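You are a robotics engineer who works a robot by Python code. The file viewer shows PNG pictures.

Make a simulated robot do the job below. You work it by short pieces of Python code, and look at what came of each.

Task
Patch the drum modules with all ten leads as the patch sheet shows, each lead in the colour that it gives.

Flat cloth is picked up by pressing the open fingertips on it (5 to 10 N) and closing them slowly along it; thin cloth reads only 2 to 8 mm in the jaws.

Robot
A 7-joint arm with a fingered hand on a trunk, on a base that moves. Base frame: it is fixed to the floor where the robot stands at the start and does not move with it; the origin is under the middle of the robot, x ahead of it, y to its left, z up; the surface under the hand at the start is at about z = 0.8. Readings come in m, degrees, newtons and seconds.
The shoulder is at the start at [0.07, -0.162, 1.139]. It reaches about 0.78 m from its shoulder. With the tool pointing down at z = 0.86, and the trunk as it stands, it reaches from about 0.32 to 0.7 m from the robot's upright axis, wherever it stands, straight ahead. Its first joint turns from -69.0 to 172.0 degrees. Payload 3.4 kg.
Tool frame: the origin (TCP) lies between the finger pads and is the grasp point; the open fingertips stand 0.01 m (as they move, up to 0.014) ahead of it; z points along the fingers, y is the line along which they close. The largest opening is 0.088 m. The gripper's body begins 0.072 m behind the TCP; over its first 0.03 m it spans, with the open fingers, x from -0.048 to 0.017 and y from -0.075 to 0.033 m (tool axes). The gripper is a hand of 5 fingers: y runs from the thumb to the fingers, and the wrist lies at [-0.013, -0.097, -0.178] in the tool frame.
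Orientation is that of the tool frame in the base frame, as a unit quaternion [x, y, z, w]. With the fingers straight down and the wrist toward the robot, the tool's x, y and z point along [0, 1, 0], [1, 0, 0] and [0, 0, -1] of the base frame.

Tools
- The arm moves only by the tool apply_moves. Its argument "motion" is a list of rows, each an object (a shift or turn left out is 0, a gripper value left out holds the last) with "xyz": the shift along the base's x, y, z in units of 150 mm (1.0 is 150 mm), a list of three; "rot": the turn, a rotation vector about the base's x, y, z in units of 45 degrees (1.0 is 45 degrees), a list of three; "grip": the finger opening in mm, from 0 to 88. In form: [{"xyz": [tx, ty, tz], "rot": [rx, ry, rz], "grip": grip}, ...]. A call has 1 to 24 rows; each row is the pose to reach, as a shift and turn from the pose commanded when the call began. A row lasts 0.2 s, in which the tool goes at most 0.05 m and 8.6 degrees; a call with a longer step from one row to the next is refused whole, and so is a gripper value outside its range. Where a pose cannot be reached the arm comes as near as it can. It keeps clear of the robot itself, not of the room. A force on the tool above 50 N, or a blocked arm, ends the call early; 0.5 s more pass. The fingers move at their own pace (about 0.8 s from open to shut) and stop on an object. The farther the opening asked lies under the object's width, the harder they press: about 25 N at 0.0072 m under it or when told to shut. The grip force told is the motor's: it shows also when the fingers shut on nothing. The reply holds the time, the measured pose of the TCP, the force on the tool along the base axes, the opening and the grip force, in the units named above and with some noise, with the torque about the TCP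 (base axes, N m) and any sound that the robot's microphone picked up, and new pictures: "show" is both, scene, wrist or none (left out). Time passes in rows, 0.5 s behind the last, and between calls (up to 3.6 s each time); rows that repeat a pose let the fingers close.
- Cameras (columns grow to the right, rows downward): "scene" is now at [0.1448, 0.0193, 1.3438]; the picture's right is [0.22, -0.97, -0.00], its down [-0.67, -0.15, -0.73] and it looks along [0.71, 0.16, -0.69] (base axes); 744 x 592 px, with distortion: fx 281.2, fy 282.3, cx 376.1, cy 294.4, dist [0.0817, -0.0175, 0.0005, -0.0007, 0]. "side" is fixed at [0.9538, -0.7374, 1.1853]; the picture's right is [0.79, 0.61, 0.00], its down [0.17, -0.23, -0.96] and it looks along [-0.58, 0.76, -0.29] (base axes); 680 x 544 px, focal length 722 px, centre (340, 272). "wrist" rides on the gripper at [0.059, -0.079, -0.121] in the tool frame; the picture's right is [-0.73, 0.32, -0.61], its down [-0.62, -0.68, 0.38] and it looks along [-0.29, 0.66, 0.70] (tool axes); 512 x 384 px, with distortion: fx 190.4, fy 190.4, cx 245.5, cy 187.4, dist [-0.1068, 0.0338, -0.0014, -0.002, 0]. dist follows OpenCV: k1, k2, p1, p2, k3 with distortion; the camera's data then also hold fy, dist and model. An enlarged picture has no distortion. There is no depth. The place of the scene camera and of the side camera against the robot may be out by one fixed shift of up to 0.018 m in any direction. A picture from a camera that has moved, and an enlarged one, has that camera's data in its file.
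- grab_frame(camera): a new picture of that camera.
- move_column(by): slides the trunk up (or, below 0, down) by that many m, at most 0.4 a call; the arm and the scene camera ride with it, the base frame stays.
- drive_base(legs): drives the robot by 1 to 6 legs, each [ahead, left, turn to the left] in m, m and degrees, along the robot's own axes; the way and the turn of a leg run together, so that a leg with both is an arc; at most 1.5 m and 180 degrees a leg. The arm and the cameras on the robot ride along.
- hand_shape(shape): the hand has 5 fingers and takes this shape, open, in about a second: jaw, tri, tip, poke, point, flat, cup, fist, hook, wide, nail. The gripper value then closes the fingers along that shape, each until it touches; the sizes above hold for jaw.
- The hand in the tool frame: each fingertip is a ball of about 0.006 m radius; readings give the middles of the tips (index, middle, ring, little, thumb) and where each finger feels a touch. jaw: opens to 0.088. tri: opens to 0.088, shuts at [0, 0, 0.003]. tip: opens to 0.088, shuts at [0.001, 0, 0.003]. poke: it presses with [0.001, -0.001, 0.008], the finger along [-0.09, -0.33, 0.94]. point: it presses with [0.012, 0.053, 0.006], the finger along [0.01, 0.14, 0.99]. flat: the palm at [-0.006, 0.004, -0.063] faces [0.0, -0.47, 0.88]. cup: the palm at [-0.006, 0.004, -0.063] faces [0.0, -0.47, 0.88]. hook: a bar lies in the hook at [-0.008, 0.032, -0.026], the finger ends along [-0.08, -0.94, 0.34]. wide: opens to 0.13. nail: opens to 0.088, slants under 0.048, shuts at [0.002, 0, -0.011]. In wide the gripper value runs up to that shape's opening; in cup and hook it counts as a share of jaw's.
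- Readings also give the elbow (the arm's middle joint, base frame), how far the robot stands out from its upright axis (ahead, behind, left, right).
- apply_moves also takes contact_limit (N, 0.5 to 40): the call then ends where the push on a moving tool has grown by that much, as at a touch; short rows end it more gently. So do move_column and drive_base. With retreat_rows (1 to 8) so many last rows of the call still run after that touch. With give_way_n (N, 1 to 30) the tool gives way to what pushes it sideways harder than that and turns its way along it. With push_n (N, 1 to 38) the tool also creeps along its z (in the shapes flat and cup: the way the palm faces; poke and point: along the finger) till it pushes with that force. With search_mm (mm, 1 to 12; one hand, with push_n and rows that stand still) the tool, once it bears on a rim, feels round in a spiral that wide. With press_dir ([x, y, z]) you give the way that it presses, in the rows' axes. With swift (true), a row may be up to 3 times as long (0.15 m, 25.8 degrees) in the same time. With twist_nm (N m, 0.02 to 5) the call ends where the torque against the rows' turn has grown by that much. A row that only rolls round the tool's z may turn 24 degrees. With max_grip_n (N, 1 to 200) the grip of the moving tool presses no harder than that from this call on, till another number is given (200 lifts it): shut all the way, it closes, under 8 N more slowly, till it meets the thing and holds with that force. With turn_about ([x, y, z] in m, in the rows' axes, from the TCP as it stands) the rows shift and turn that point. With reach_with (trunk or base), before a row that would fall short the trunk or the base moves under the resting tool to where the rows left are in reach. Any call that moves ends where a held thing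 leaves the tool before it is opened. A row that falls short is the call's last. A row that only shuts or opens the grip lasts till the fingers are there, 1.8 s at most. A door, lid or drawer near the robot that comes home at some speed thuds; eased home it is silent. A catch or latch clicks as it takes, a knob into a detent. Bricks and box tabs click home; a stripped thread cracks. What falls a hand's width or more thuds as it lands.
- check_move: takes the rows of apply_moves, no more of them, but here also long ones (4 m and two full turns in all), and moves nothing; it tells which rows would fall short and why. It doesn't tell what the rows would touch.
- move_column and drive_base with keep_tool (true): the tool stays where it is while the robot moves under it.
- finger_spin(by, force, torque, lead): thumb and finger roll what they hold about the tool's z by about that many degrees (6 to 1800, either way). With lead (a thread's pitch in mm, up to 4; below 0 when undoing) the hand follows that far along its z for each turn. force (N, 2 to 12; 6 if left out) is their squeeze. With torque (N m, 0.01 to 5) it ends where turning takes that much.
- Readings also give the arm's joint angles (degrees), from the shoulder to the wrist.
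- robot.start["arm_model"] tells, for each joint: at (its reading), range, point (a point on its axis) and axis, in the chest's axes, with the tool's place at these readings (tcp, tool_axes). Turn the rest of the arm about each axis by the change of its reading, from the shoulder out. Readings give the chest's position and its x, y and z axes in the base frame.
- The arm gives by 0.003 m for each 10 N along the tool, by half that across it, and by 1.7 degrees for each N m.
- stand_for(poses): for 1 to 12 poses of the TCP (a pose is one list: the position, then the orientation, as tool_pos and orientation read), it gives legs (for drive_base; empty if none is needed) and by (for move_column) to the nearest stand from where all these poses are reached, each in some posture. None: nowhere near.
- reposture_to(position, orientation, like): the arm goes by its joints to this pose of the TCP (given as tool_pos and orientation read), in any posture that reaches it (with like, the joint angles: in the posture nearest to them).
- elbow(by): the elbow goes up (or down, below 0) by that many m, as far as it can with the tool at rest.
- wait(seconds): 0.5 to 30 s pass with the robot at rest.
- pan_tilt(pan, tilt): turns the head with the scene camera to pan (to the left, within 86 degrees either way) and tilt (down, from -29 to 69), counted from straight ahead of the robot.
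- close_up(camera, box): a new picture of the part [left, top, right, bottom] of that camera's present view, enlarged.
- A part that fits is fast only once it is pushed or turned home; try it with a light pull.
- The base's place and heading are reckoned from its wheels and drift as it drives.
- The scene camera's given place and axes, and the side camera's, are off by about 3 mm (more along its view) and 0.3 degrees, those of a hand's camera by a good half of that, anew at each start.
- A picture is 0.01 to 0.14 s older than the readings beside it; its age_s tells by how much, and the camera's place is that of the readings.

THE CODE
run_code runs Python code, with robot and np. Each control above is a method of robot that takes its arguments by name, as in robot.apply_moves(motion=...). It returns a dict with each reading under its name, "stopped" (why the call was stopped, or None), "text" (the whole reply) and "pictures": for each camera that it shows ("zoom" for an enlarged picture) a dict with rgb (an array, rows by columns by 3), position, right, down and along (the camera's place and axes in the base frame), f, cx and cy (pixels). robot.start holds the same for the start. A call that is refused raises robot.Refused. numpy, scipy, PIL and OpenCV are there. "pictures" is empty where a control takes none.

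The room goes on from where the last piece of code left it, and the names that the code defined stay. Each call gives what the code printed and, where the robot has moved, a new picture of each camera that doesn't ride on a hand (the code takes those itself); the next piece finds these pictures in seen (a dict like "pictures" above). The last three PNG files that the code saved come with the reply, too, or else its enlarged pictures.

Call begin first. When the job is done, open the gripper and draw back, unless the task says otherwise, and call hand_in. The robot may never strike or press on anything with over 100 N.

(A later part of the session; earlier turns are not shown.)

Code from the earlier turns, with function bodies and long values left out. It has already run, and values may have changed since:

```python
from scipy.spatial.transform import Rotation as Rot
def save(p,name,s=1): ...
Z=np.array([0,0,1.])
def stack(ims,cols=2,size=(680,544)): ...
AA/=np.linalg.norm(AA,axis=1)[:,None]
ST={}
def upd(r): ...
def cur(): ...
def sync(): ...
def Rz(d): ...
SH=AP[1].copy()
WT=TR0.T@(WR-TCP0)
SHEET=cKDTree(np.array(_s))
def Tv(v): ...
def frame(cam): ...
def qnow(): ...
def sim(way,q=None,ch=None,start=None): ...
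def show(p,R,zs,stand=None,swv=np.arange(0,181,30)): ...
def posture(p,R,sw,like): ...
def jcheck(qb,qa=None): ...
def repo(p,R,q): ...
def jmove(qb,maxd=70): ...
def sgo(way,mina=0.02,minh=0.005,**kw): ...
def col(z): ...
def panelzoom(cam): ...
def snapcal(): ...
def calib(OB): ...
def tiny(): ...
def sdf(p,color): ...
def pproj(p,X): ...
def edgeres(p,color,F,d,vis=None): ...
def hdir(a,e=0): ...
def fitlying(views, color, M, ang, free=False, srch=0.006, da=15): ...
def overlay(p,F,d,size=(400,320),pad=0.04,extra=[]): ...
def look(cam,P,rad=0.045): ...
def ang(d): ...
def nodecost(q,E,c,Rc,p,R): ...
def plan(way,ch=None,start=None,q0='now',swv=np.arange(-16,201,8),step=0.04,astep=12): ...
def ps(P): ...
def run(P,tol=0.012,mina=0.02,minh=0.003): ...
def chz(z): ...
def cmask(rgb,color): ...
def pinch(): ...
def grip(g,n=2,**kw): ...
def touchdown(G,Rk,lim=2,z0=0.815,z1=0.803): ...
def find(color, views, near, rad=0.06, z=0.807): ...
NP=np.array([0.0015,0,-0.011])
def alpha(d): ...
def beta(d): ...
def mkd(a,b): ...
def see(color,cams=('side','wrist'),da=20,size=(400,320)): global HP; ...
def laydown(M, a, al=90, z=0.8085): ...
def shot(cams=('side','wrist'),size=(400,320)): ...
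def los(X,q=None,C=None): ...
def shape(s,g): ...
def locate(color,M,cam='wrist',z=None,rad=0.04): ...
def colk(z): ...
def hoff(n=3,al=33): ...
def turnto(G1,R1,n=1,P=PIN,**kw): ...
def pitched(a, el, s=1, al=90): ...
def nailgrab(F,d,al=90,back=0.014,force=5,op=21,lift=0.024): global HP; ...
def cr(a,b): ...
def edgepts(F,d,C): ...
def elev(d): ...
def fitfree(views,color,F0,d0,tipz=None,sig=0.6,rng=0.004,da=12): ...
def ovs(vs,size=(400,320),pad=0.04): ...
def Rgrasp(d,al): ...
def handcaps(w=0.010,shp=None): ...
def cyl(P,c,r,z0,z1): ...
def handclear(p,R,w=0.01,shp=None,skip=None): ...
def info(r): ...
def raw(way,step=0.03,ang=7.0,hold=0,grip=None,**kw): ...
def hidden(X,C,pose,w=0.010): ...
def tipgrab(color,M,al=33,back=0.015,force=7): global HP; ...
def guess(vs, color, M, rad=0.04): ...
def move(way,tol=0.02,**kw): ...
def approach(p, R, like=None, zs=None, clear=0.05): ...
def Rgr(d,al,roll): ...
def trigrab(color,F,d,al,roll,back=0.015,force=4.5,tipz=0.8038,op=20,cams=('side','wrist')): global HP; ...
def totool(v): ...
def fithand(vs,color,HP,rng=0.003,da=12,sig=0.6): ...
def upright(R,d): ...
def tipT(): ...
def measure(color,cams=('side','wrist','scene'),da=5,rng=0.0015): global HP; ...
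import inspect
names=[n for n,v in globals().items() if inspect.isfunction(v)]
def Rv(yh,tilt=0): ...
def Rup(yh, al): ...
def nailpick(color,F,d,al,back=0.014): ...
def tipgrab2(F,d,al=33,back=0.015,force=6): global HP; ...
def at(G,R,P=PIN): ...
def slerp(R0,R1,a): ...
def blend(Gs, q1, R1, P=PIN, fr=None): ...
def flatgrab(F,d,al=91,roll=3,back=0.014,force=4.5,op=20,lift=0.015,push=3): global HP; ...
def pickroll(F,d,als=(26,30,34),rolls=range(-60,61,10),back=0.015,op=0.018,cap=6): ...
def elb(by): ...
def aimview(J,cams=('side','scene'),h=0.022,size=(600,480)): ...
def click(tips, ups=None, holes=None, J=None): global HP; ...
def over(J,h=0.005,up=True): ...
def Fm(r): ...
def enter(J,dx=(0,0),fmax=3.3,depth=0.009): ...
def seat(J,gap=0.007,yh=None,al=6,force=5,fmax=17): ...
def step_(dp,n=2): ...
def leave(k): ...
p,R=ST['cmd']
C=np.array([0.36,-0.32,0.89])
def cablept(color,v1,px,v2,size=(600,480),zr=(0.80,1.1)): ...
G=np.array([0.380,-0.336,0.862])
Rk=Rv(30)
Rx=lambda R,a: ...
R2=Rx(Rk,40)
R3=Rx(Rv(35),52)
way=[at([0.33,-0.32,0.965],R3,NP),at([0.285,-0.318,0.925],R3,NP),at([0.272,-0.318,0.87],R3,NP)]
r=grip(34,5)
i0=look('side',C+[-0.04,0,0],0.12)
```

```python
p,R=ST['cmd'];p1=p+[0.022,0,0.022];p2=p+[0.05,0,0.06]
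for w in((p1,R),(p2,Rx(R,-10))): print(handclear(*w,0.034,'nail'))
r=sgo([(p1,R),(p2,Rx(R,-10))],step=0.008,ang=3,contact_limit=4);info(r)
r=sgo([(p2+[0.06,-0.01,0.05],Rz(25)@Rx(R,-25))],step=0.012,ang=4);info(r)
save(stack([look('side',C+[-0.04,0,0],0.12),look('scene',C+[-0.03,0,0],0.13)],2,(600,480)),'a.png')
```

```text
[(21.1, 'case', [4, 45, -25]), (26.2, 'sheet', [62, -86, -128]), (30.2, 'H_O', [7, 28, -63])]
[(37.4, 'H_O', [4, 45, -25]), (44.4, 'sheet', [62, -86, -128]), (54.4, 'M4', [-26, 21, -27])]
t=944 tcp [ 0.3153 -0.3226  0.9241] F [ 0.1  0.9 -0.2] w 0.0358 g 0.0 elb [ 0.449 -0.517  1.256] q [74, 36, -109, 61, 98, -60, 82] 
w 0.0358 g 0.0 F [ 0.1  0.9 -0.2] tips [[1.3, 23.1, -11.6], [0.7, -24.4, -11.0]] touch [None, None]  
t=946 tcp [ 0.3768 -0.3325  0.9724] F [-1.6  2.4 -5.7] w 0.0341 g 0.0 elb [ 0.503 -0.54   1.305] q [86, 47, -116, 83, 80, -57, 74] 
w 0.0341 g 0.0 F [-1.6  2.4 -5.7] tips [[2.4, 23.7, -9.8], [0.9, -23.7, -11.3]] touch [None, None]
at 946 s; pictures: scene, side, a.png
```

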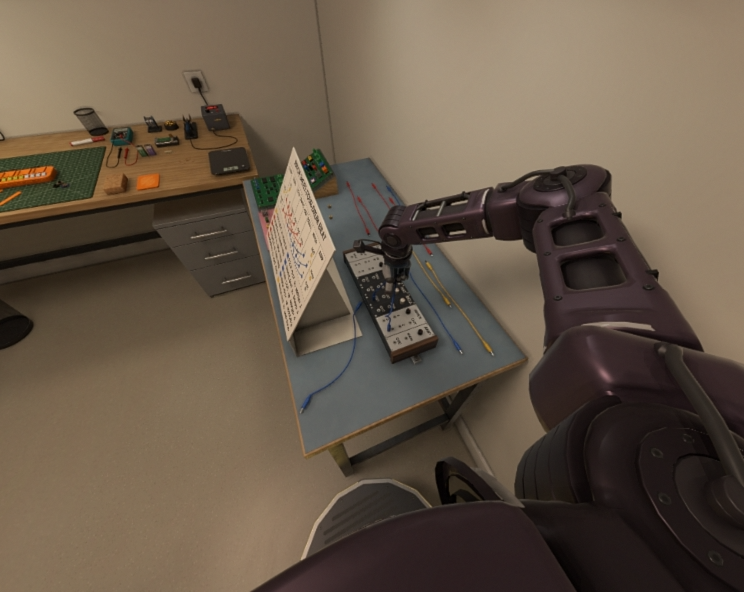

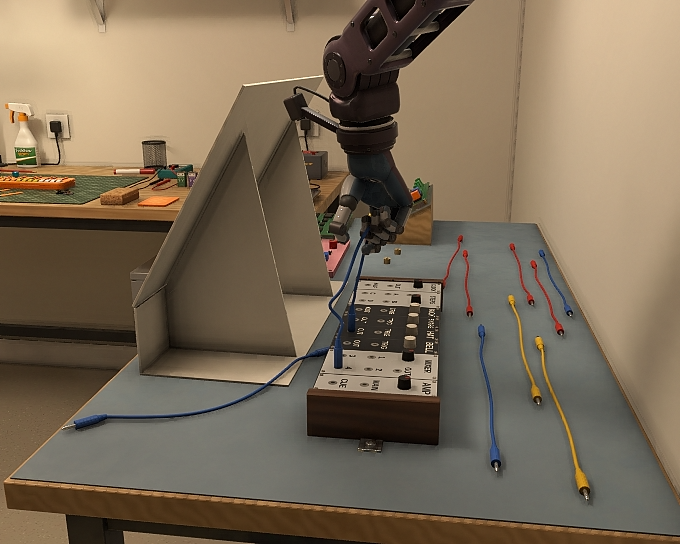

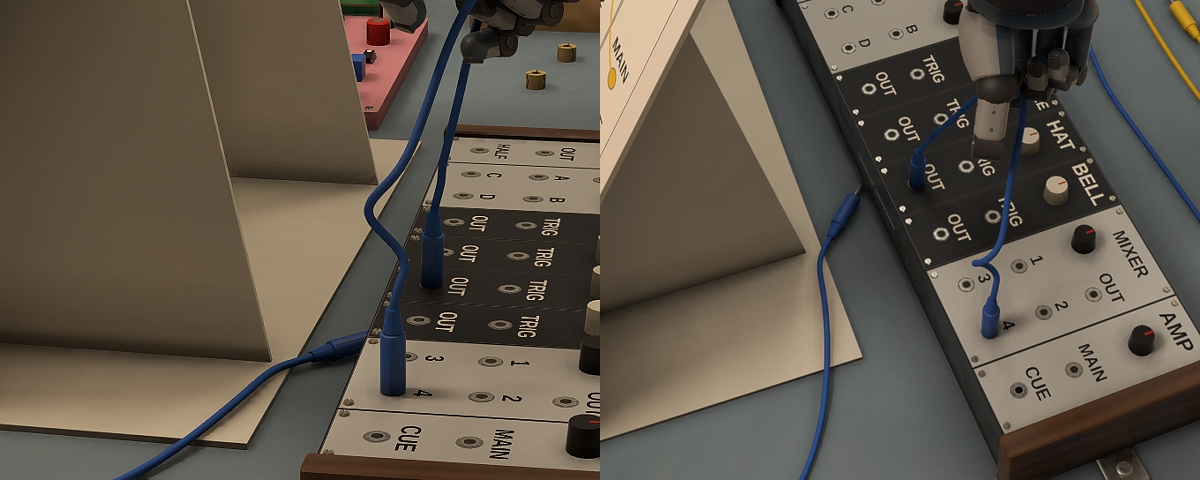

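```python
p,R=ST['cmd'];r=raw([(p+[-0.01,0.005,-0.03],R)],step=0.008,hold=2);print(Fm(r));info(r)
p,R=cur();X=p+R@[-0.01,0,-0.03]
save(stack([look(c,X,0.06) for c in('side','wrist','scene')],3,(450,360)),'a.png');print(R.round(2))
```

```text
[-0.0448 -0.3461 -0.0911]
w 0.0330 g 0.1 F [-1.  -0.1  0.3] tips [[2.4, 23.7, -9.8], [0.9, -23.7, -11.3]] touch [None, None]  
[[-0.86  0.45 -0.23]
 [ 0.5   0.77 -0.39]
 [-0.   -0.45 -0.89]]
at 948 s; pictures: scene, side, a.png
```

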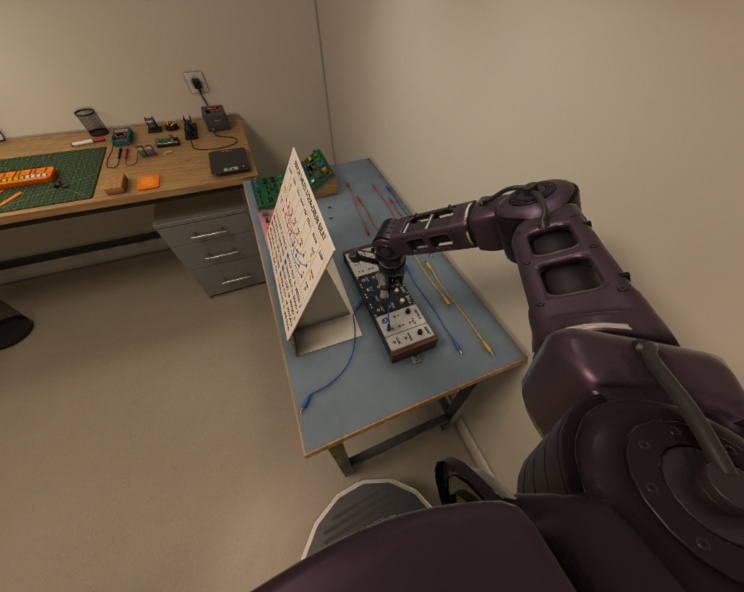

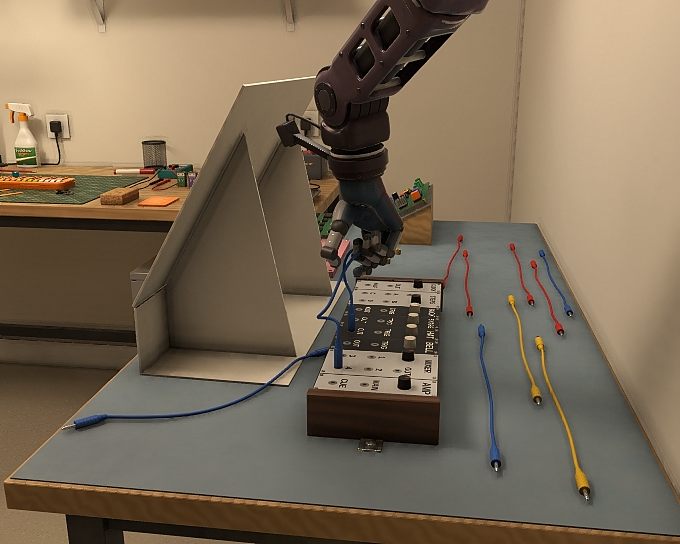

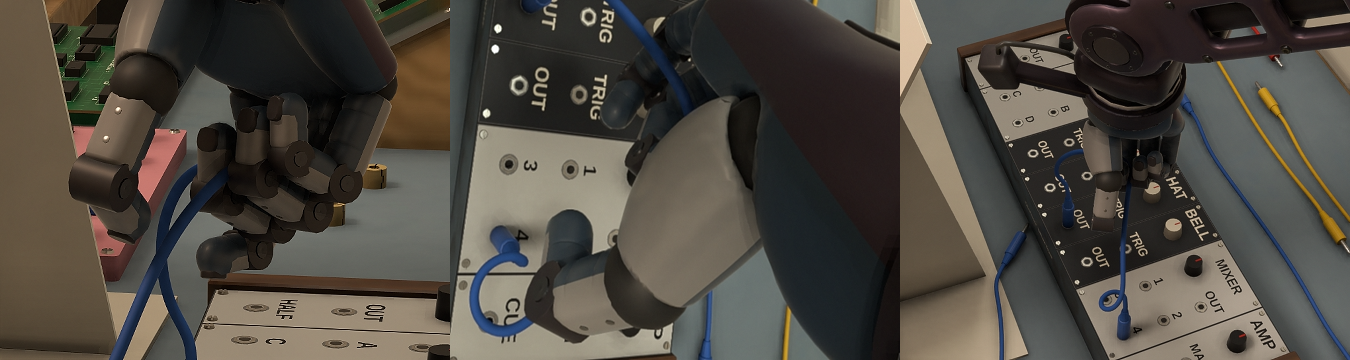

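```python
p,R=ST['cmd'];r=raw([(p+[-0.015,0,-0.008],R)],step=0.008)
r=upd(robot.hand_shape(shape='jaw'));print(r['force'],r['touch'] if 'touch' in r else None,r['stopped'])
p,R=cur();X=p+R@[-0.01,0.0,-0.02]
save(stack([look(c,X,0.09) for c in('side','wrist','scene')],3,(450,360)),'a.png')
```

```text
[-0.5, 0.6, -0.8] None None
at 950 s; pictures: scene, side, a.png
```

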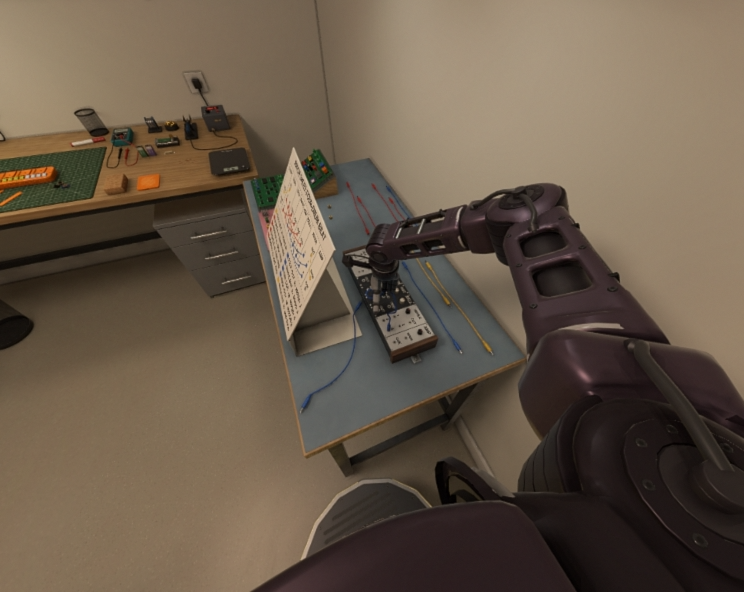

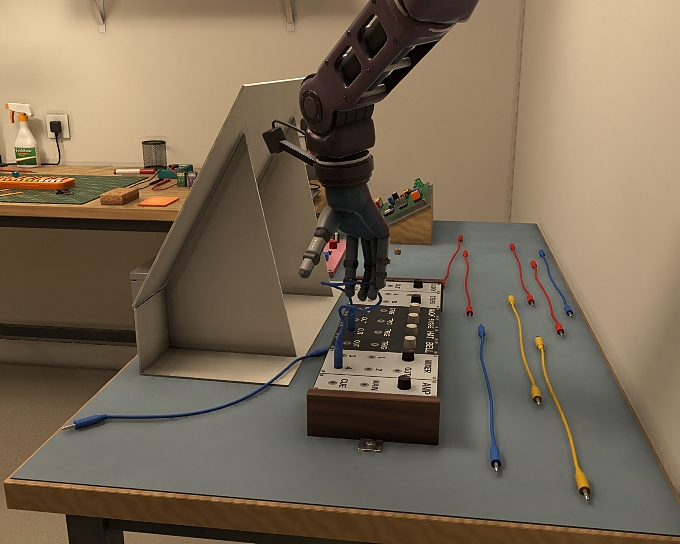

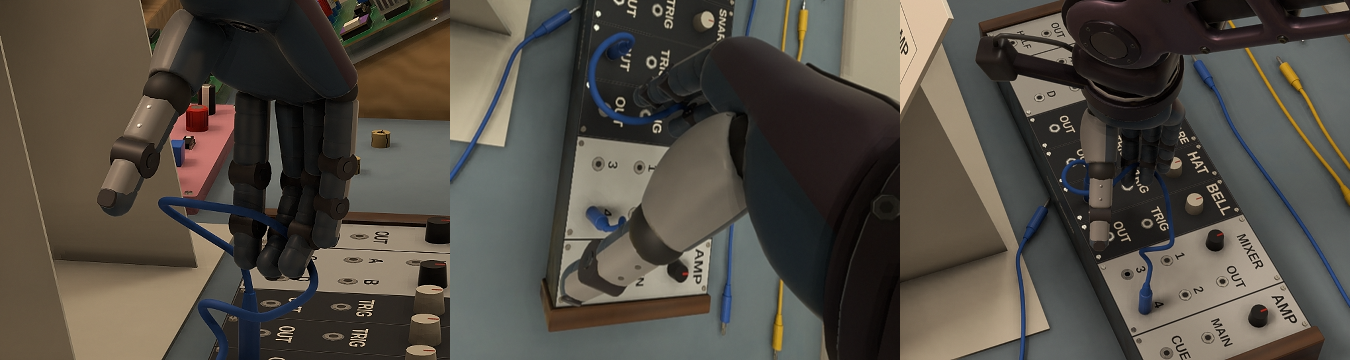

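```python
sync();p,R=ST['cmd'];r=raw([(p+[0,0,0.045],R)],step=0.004,contact_limit=2.5);print(Tv(r['force']),r['stopped'],r.get('touch'))
p,R=cur();X=np.array([0.36,-0.31,0.92])
save(stack([look(c,X,0.10) for c in('side','wrist','scene')],3,(450,360)),'a.png')
```

```text
[ 0.3083 -0.0707  0.6   ] None None
at 953 s; pictures: scene, side, a.png
```

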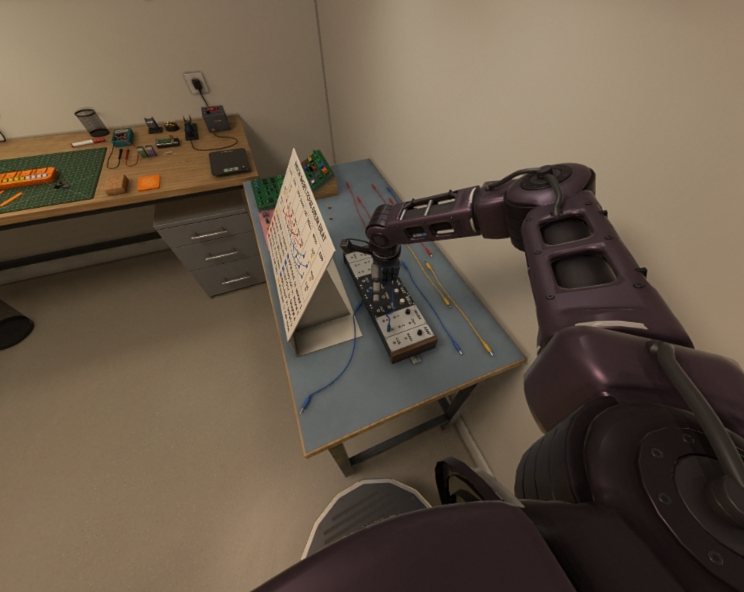

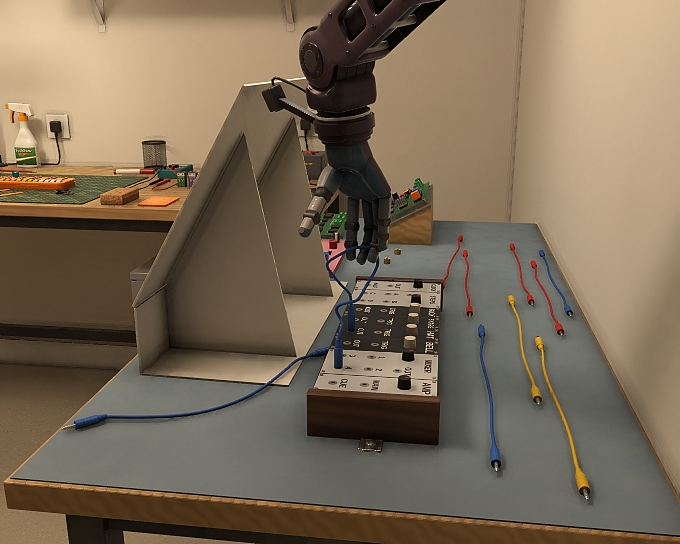

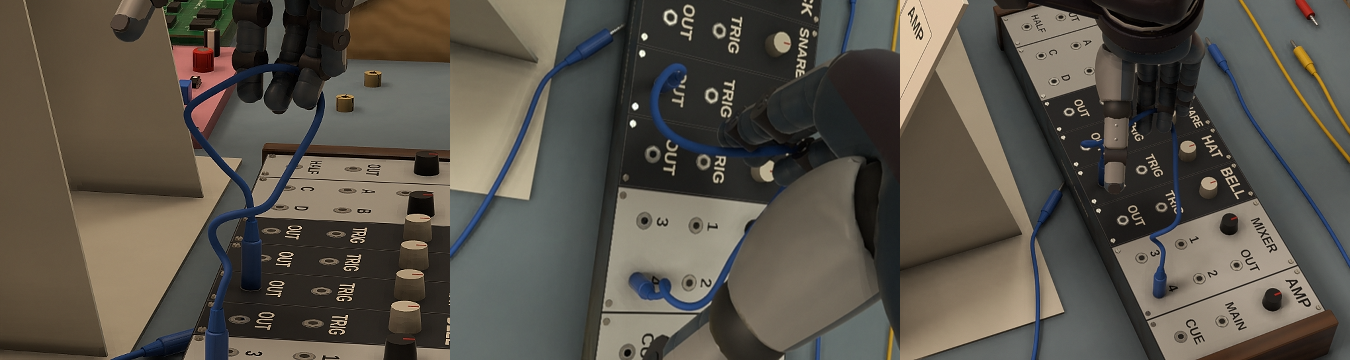

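```python
p,R=ST['cmd'];r=raw([(p+[-0.02,-0.01,-0.012],R)],step=0.008)
r=upd(robot.hand_shape(shape='cup'));print(r['force'],r.get('touch'),r['stopped'],np.array(r['fingertips']).round(3).tolist())
X=np.array([0.36,-0.31,0.92])
save(stack([look(c,X,0.10) for c in('side','wrist','scene')],3,(450,360)),'a.png')
```

```text
[-0.2, -1.6, 0.7] None None [[0.015, 0.08, -0.02], [-0.008, 0.091, -0.018], [-0.031, 0.081, -0.02], [-0.05, 0.061, -0.028], [0.048, 0.029, -0.027]]
at 956 s; pictures: scene, side, a.png
```

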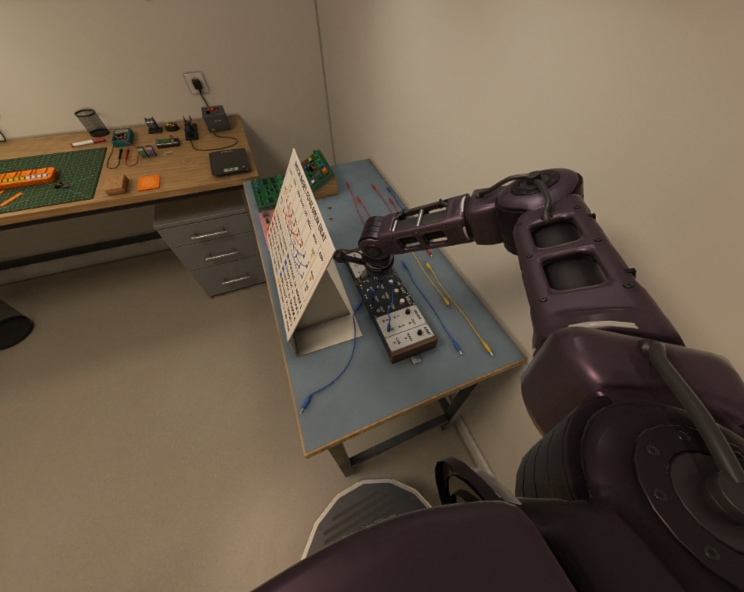

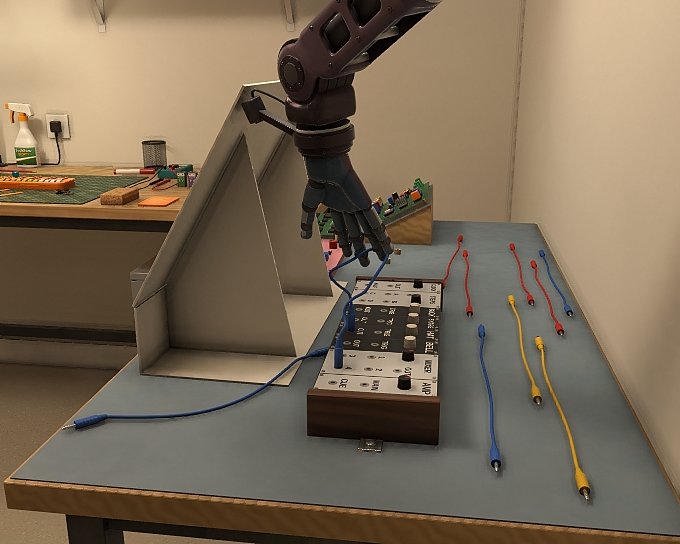

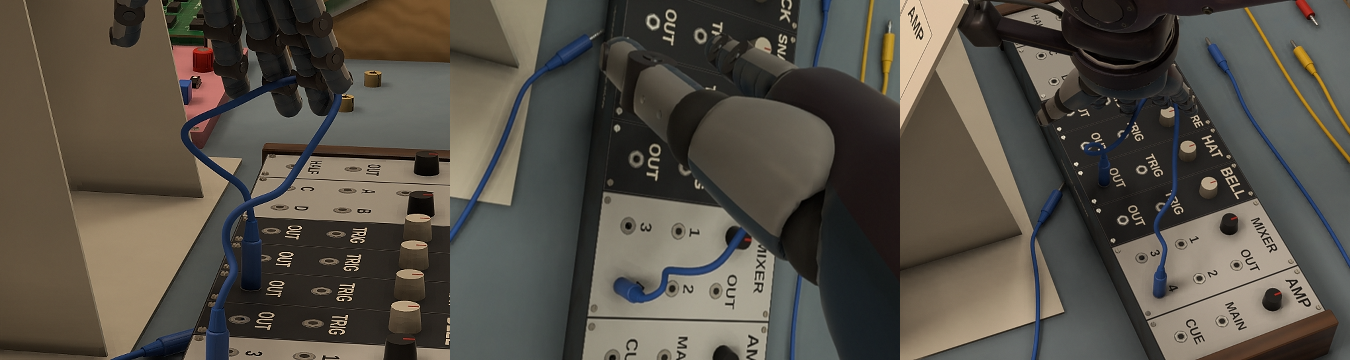

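```python
sync();p,R=ST['cmd'];cam=p+R@[0.062,-0.086,-0.129];print(cam,SHEET.query(cam)[0]-0.016)
w=[(p+[0.012,-0.03,0.04],R)];print(sim(w))
r=raw(w,step=0.004,contact_limit=2.5);print(Tv(r['force']),r['stopped'],r.get('touch'))
save(stack([look(c,X,0.10) for c in('side','wrist','scene')],3,(450,360)),'a.png')
```

```text
[ 0.2688 -0.3224  1.1228] 0.010545713525931054
{'q': array([  90.,   50., -115.,   97.,   75.,  -64.,   85.]), 'arm': 0.052, 'hand': 0.005, 'marg': 17, 'err': 0.0, 'jump': 6, 'sw': 109}
[-0.6173 -0.4429 -0.8017] None None
at 959 s; pictures: scene, side, a.png
```

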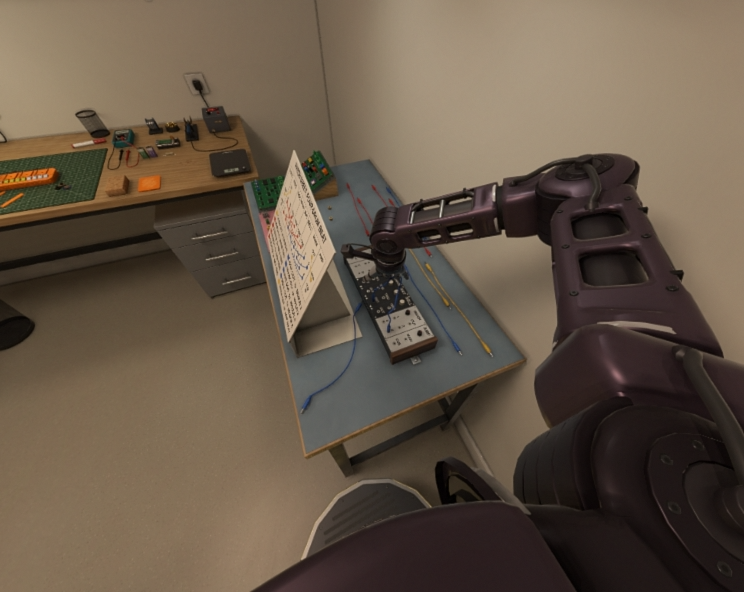

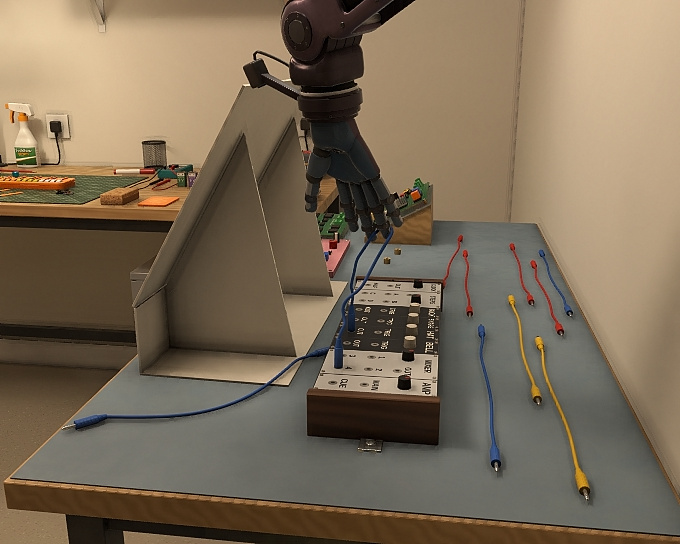

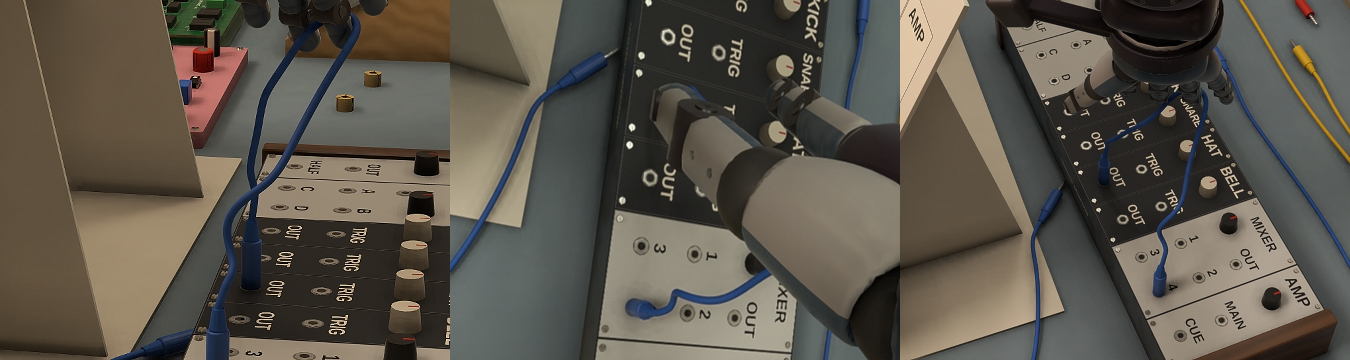

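```python
sync();p,R=ST['cmd'];RP=np.array([-0.031,0.075,-0.025]);G=p+R@RP;print(G)
R1=Rx(R,33);print('finger dir',R1@[-0.15,0.72,0.66])
way=turnto(G+[0,0,-0.008],R1,P=RP);P=plan(way);print(ps(P),sim(way))
r=sgo(way,step=0.01,ang=3,contact_limit=4)
p,R=ST['cmd'];r=raw([(p+[0.006,0,0.035],R)],step=0.003,contact_limit=3);print(Tv(r['force']),r['stopped'],r.get('touch'))
X=np.array([0.37,-0.31,0.95]);save(stack([look(c,X,0.10) for c in('side','wrist','scene')],3,(450,360)),'a.png')
```

```text
[ 0.4099 -0.3162  0.9965]
finger dir [ 0.0237 -0.2606 -0.9529]
{'ok': True, 'cost': 4.1, 'arm': 0.119, 'hand': 0.031, 'self': 0.153, 'marg': 2, 'jump': 22, 'q0': array([  91.,   47., -117.,   85.,   95.,  -64.,   69.]), 'q1': array([  91.,   34., -131.,   51.,  134.,  -79.,   37.])} {'q': array([  89.,   35., -123.,   51.,  128.,  -81.,   39.]), 'arm': 0.078, 'hand': 0.021, 'marg': 0, 'err': 0.0, 'jump': 17, 'sw': 121}
t=962 tcp [ 0.3528 -0.3524  1.0406] F [0.4 0.1 0.2] w 0.0585 g 0.0 elb [ 0.45  -0.507  1.321] q [87, 36, -120, 52, 125, -81, 40] 
[-0.4459 -0.5457 -0.9019] stopped in row 10: the force on the tool changed by as much as was asked; the commanded pose now lies on the row's line, as far along as the tool got None
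at 964 s; pictures: scene, side, a.png
```

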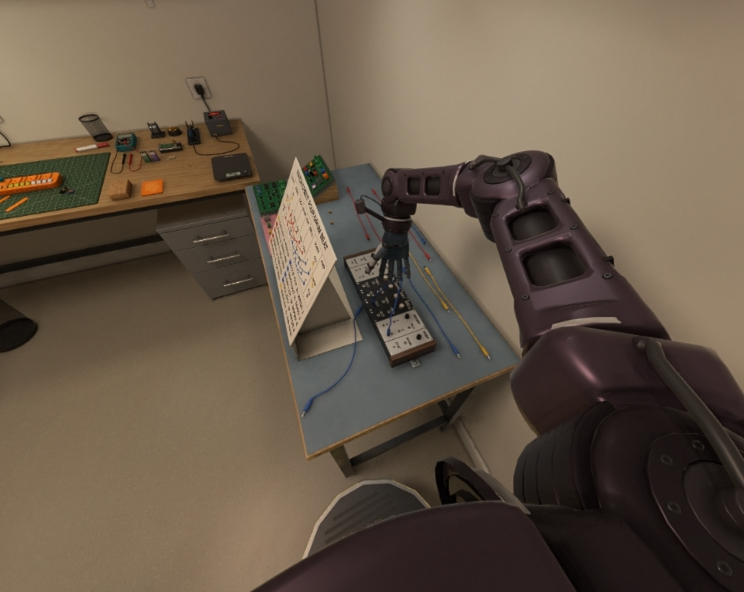

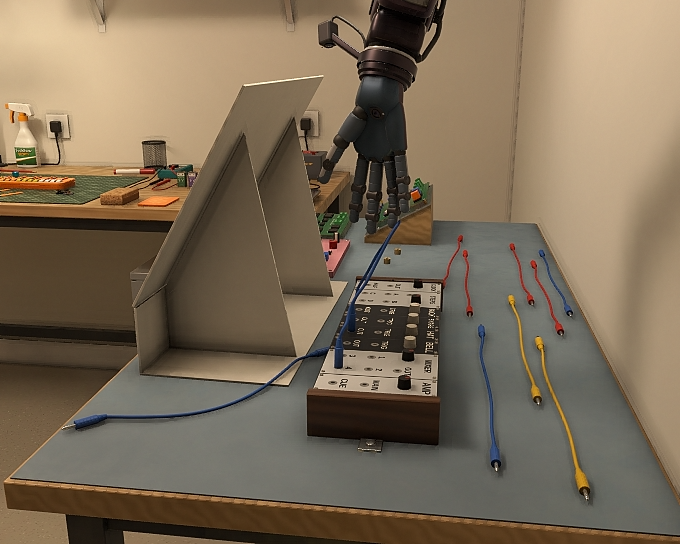

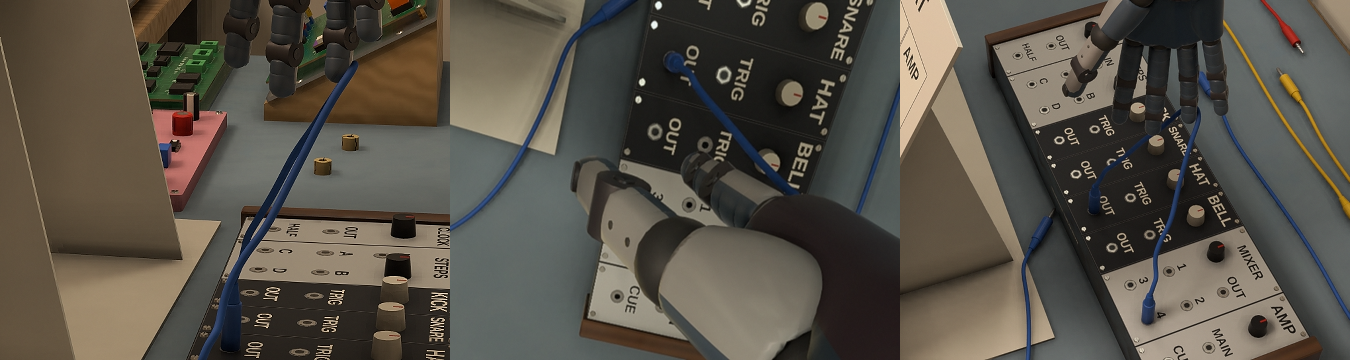

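```python
sync();p,R=ST['cmd'];w=[(p+[-0.016,-0.016,0.0],R),(p+[-0.022,-0.03,0.014],R)];print(sim(w))
r=raw(w,step=0.003,contact_limit=3);print(Tv(r['force']),r['stopped'],r.get('touch'))
X=np.array([0.37,-0.31,0.95]);save(stack([look(c,X,0.10) for c in('side','wrist','scene')],3,(450,360)),'a.png')
```

```text
{'q': array([  93.,   42., -123.,   69.,  125.,  -77.,   49.]), 'arm': 0.12, 'hand': 0.064, 'marg': 3, 'err': 0.0, 'jump': 8, 'sw': 118}
[ 0.0341 -0.1378  0.1996] None None
at 968 s; pictures: scene, side, a.png
```

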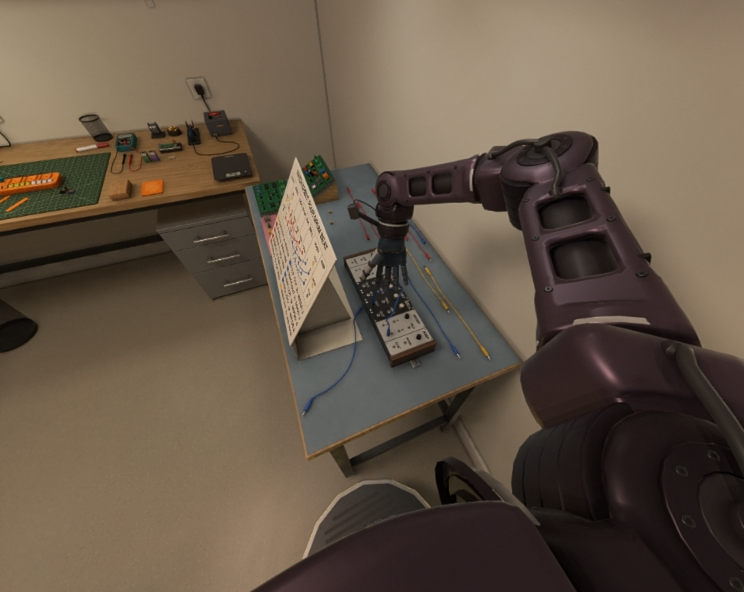

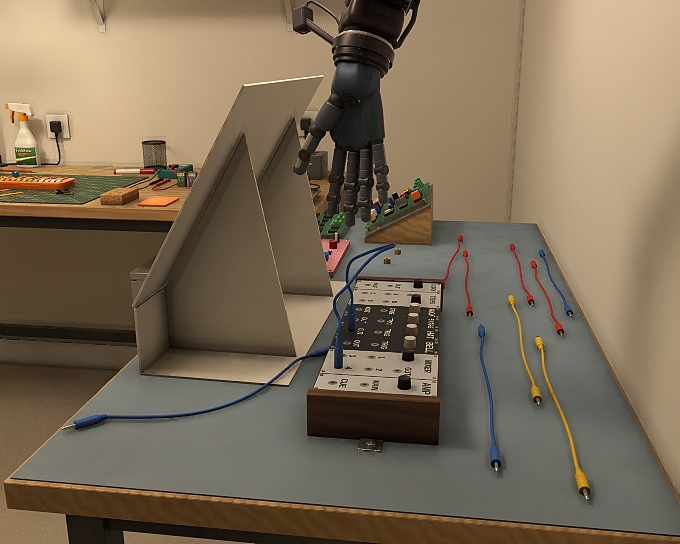

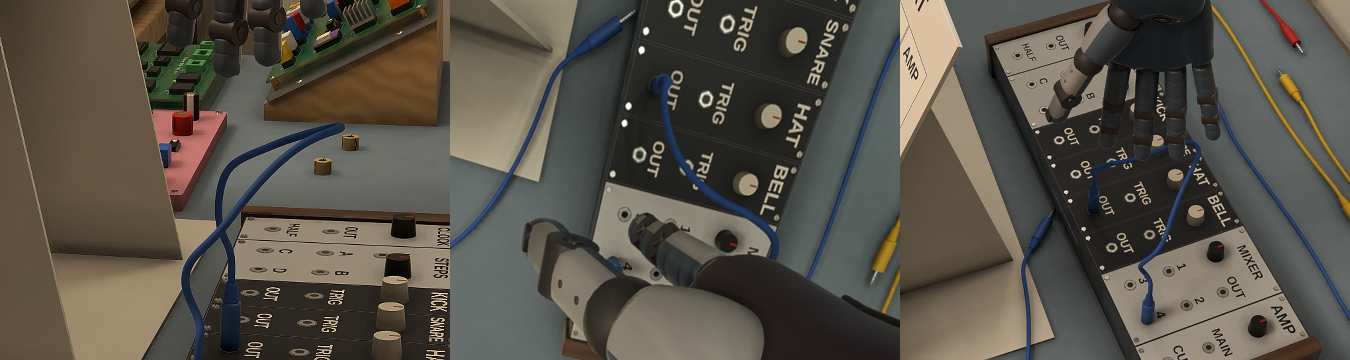

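```python
Rf=Rup(90,35)
move([(np.array([0.48,-0.36,1.06]),slerp(cur()[1],Rf,0.6)),(np.array([0.50,-0.325,1.02]),Rf)])
upd(robot.hand_shape(shape='fist'));print(np.array(ST['r']['fingertips']).round(3).tolist())
colk(1.28)
def sweep(v,u0=0.50,z=0.935,u1=0.285,z1=0.875,R=Rf):
    way=[(np.array([u0,v,z]),R),(np.array([0.35,v,z]),R),(np.array([0.31,v,z-0.012]),R),(np.array([u1,v,z1]),R)]
    r=sgo(way[:1],quiet=True)
    r=sgo(way[1:],step=0.012,contact_limit=6,hold=3);print(Tv(r['force']).round(1))
    i0=look('side',np.array([0.32,v,0.9]),0.12)
    r=sgo([(np.array([u1+0.02,v,z1+0.07]),R),(np.array([0.42,v,1.0]),R)],step=0.012,contact_limit=4)
    return i0
i0=sweep(-0.315)
X=np.array([0.32,-0.315,0.89]);save(stack([i0,look('side',X,0.12),look('scene',X,0.12)],3,(450,360)),'a.png')
```

```text
t=972 tcp [ 0.5007 -0.3251  1.019 ] F [-0.2  0.7  0.3] w 0.0600 g 0.1 elb [ 0.575 -0.652  1.277] q [51, 69, -77, 66, 144, -34, -30] 
[[0.005, -0.004, -0.047], [-0.007, -0.006, -0.045], [-0.021, -0.008, -0.049], [-0.033, -0.009, -0.05], [0.018, 0.018, -0.017]]
t=988 tcp [ 0.2864 -0.3132  0.8742] F [ 0.6  0.  -0.7] w 0.0807 g 0.2 elb [ 0.498 -0.543  1.219] q [79, 46, -132, 85, 125, 12, 16] 
[ 0.6  0.  -0.7]
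!! clock: 990.8
tool_pos: [0.3946, -0.1247, 0.92]
orientation: [-0.256, 0.918, -0.083, -0.292]
force: [1.2, -0.8, -1.9]
wrist_torque: [-0.04, 0.08, 0.02]
grip_width: 0.0807
grasp_force: 0.0
shape: fist
fingertips: [[0.0051, -0.0054, -0.0497], [-0.0071, -0.0058, -0.0481], [-0.0209, -0.008, -0.0529], [-0.0311, -0.0074, -0.0572], [0.0164, 0.0147, -0.0169]]
joint angles: [89.9, 49.5, -138.5, 91.8, 129.0, 9.9, 14.5]
elbow: [0.7024, -0.2166, 1.2549]
joints allow a turn about the tool's z of: [0.0, 0.0]
trunk travel left (down, up): [-0.763, 0.177]
robot x, y, heading: [0.5392, -0.6643, 123.9]
stands out: [0.567, 0.261, 0.261, 0.462]
chest position: [0.5419, -0.665, 1.278]
chest axes: [[-0.5567, 0.8307, -0.0009], [-0.8307, -0.5567, 0.0019], [0.0011, 0.0018, 1.0]]
head pan, tilt: [-24.9, 52.1]
stopped in row 6: the force on the tool changed by as much as was asked; the commanded pose now lies on the row's line, as far along as the tool got
Traceback (most recent call last):
  File "code149", line 12, in <module>
    i0=sweep(-0.315)
  File "code149", line 10, in sweep
    r=sgo([(np.array([u1+0.02,v,z1+0.07]),R),(np.array([0.42,v,1.0]),R)],step=0.012,contact_limit=4)
  File "code24", line 9, in sgo
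    if r['stopped'] or np.linalg.norm(cur()[0]-way[-1][0])>0.008: raise RuntimeError('stopped short')
                                                                  ^^^^^^^^^^^^^^^^^^^^^^^^^^^^^^^^^^^
RuntimeError: stopped short
at 991 s; pictures: scene, side, 1313_zoom.png
```

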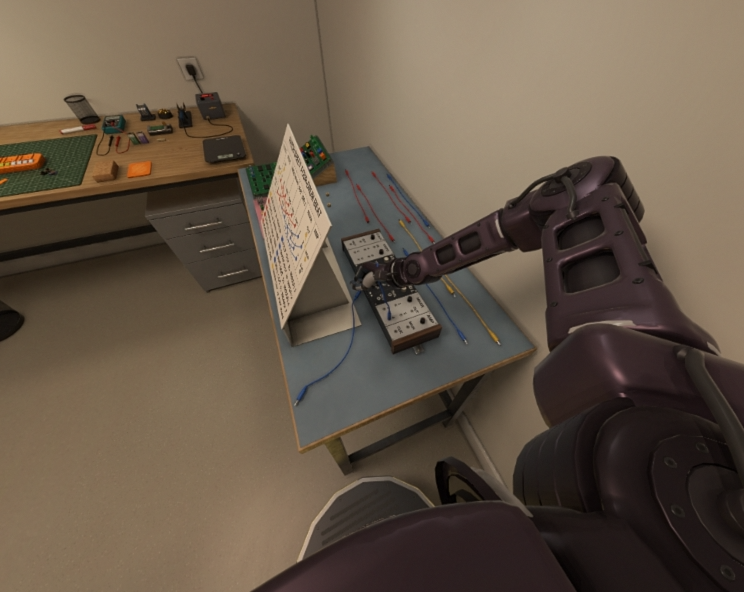

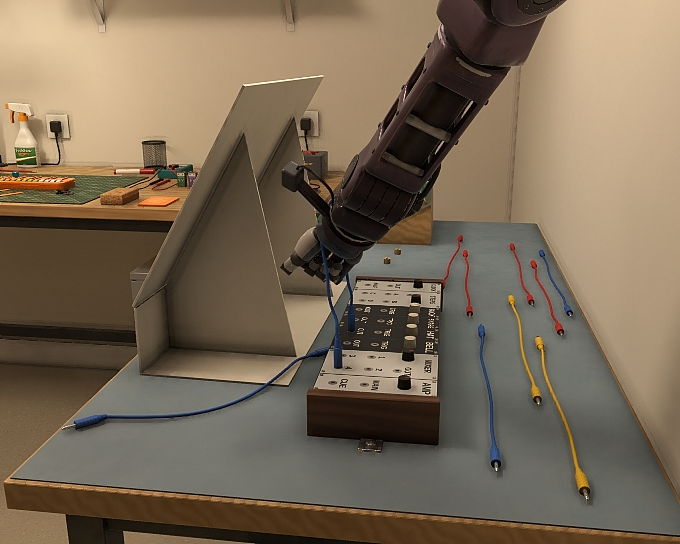

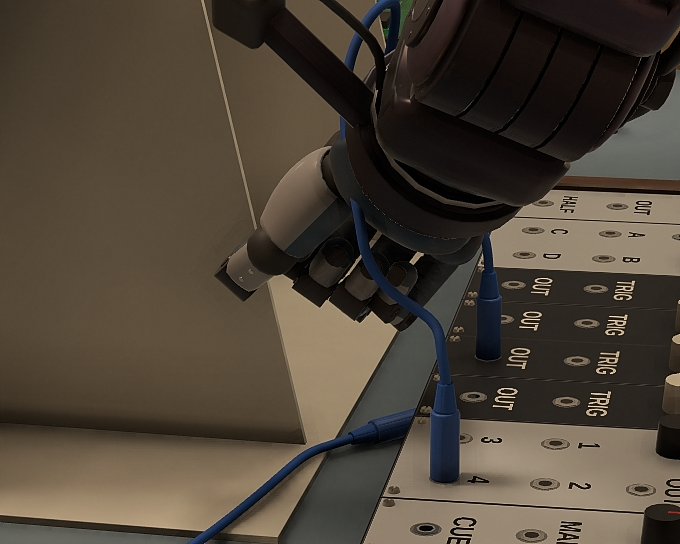

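```python
sync();way=[(np.array([0.31,-0.315,0.905]),Rf),(np.array([0.38,-0.315,0.91]),Rf),(np.array([0.50,-0.315,0.92]),Rf)]
r=sgo(way,step=0.012,contact_limit=4)
X=np.array([0.38,-0.315,0.92]);save(stack([look('side',X,0.12),look('scene',X,0.12)],2,(500,400)),'a.png')
```

```text
!! clock: 995.7
tool_pos: [0.4692, -0.0838, 0.9053]
orientation: [-0.252, 0.921, -0.082, -0.286]
force: [-1.1, -0.5, -1.4]
wrist_torque: [0.0, 0.02, 0.04]
grip_width: 0.0807
grasp_force: 0.1
shape: fist
fingertips: [[0.0057, -0.0045, -0.0489], [-0.0071, -0.0058, -0.0481], [-0.0209, -0.008, -0.0529], [-0.0311, -0.0074, -0.0572], [0.0171, 0.0152, -0.0168]]
joint angles: [58.2, 63.2, -91.9, 81.4, 121.7, -13.7, -1.0]
elbow: [0.7743, -0.2584, 1.1896]
joints allow a turn about the tool's z of: [0.0, 0.0]
trunk travel left (down, up): [-0.763, 0.177]
robot x, y, heading: [0.5392, -0.6643, 123.9]
stands out: [0.56, 0.261, 0.261, 0.487]
chest position: [0.5421, -0.6649, 1.2779]
chest axes: [[-0.5566, 0.8308, -0.0009], [-0.8308, -0.5566, 0.0021], [0.0012, 0.0019, 1.0]]
head pan, tilt: [-24.9, 52.1]
stopped in row 10: the force on the tool changed by as much as was asked; the commanded pose now lies on the row's line, as far along as the tool got
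Traceback (most recent call last):
  File "code150", line 2, in <module>
    r=sgo(way,step=0.012,contact_limit=4)
  File "code24", line 9, in sgo
    if r['stopped'] or np.linalg.norm(cur()[0]-way[-1][0])>0.008: raise RuntimeError('stopped short')
                                                                  ^^^^^^^^^^^^^^^^^^^^^^^^^^^^^^^^^^^
RuntimeError: stopped short
at 996 s; pictures: scene, side
```

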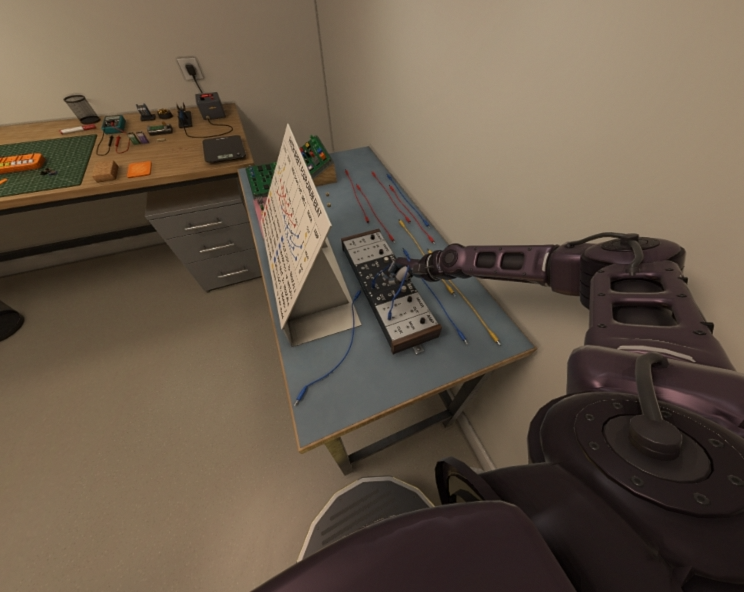

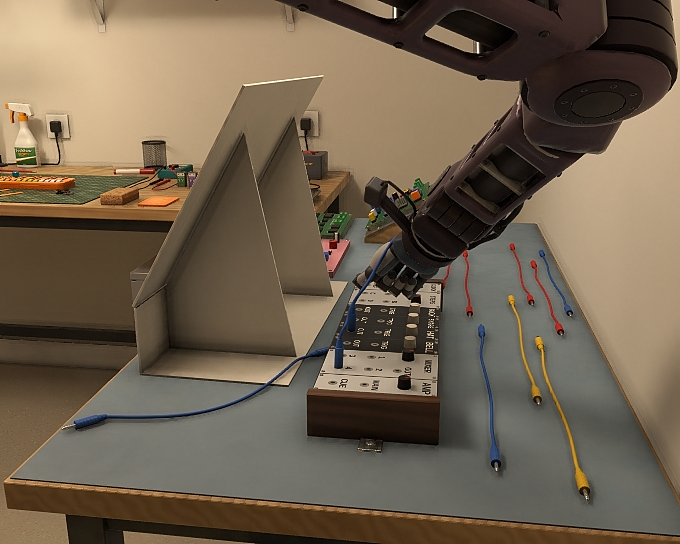

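```python
p,R=cur();print(p);X=p+R@[0,0,-0.05]
save(stack([look(c,X,0.09) for c in('side','scene')]+[frame('wrist')],3,(500,400)),'a.png')
```

```text
[ 0.3845 -0.3166  0.9088]
at 996 s; pictures: a.png
```

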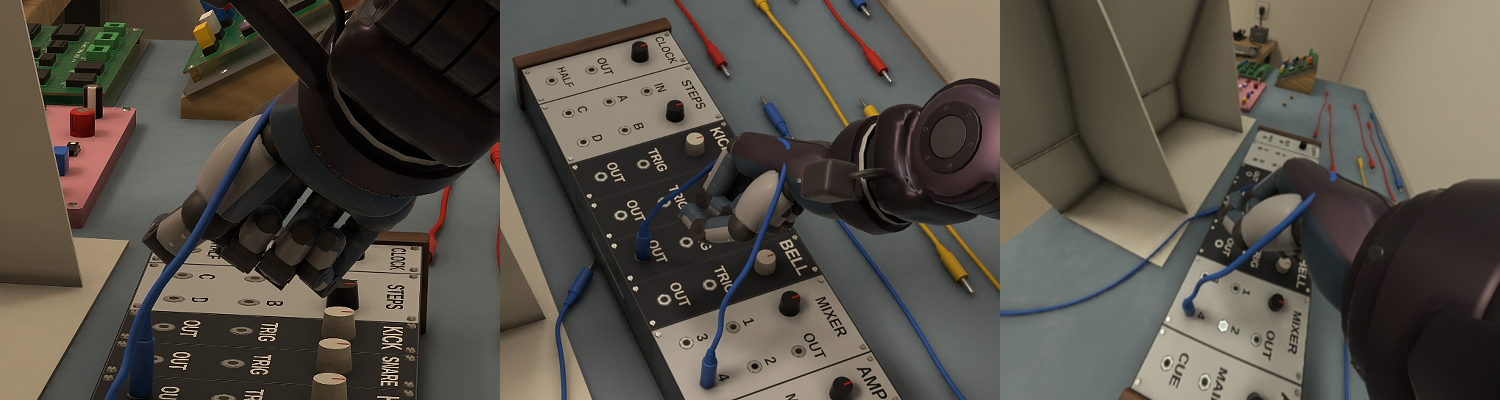

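```python
sync();p,R=ST['cmd'];AP=np.array([0.018,0,-0.08]);G=p+R@AP;print(G)
way=turnto(G+[-0.008,0,-0.008],Rup(90,-5),P=AP);print(handclear(*way[-1],0.01,'tri'),sim(way))
r=sgo(way,step=0.01,ang=3,contact_limit=4)
p,R=ST['cmd'];r=raw([(p+[0.05,0,0],R)],step=0.005,contact_limit=3);print(r['stopped'],Tv(r['force']).round(1))
X=np.array([0.40,-0.315,0.93]);save(stack([look('side',X,0.11),look('scene',X,0.11),frame('wrist')],3,(450,360)),'a.png')
```

```text
[ 0.415  -0.3164  0.9849]
Traceback (most recent call last):
  File "code152", line 2, in <module>
    way=turnto(G+[-0.008,0,-0.008],Rup(90,-5),P=AP);print(handclear(*way[-1],0.01,'tri'),sim(way))
                                                                                         ~~~^^^^^
  File "code20", line 28, in sim
    p,R,_,_=fk(q);start=(c+Rc@p,Rc@R)
            ~~^^^
  File "code9", line 14, in fk
    pts.append(R@AP[i]+t);ax.append(R@AA[i])
               ~^~~~~~
ValueError: matmul: Input operand 1 does not have enough dimensions (has 0, gufunc core with signature (n?,k),(k,m?)->(n?,m?) requires 1)
at 996 s; pictures: none, as the robot has not moved
```

```python
print(robot.start['arm_model']); print(AA,SH)
import builtins
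used=set()
for n,f_ in list(globals().items()):
    if inspect.isfunction(f_) and f_.__globals__ is globals():
        def names(c):
            s=set(c.co_names)
            for k in c.co_consts:
                if hasattr(k,'co_names'): s|=names(k)
            return s
        used|={x for x in names(f_.__code__) if x in globals() and not callable(globals()[x]) and not inspect.ismodule(globals()[x])}
print(sorted(used))
```

```text
{'at': [91.43, 44.4, -79.48, 96.12, -116.75, 78.17, -127.82], 'range': [[-66.0, 170.0], [-23.0, 147.0], [-147.0, 147.0], [2.0, 144.0], [-164.0, 164.0], [-81.0, 81.0], [-172.0, 172.0]], 'point': [[0.0689, -0.0932, 0.0002], [0.0689, -0.1598, 0.0003], [0.1351, -0.2246, 0.0022], [0.309, -0.3559, 0.0121], [0.3817, -0.309, 0.0297], [0.4887, -0.1717, 0.0645], [0.5219, -0.1718, 0.0206]], 'axis': [[0.0, -1.0, 0.0017], [0.026, -0.0017, -0.9997], [0.7142, -0.6997, 0.0198], [-0.1533, -0.1288, 0.9797], [0.603, 0.7733, 0.1961], [-0.6301, 0.6124, -0.4774], [0.6025, -0.0023, -0.7981]], 'slides': [False, False, False, False, False, False, False], 'tcp': [0.5858, -0.1596, -0.1133], 'tool_axes': [[0.0006, 1.0, -0.0024], [1.0, -0.0006, 0.0009], [0.0009, -0.0024, -1.0]]}
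[[ 0.     -1.      0.0017]
 [ 0.026  -0.0017 -0.9997]
 [ 0.7142 -0.6997  0.0198]
 [-0.1533 -0.1288  0.9797]
 [ 0.603   0.7733  0.1961]
 [-0.6301  0.6124 -0.4774]
 [ 0.6025 -0.0023 -0.7981]] [ 0.0689 -0.1598  0.0003]
['AA', 'AP', 'CAL', 'DONE', 'DR', 'EP', 'FEAT', 'HP', 'J', 'JT', 'KN', 'NP', 'OB', 'PIN', 'Q0', 'QR', 'REFG', 'RES', 'SH', 'SHEET', 'SIDE', 'SP', 'ST', 'TCP0', 'TM0', 'TP', 'TR0', 'WR', 'WT', 'Z', '_d4', '_q4', 'robot', 'x']
at 996 s; pictures: none, as the robot has not moved
```

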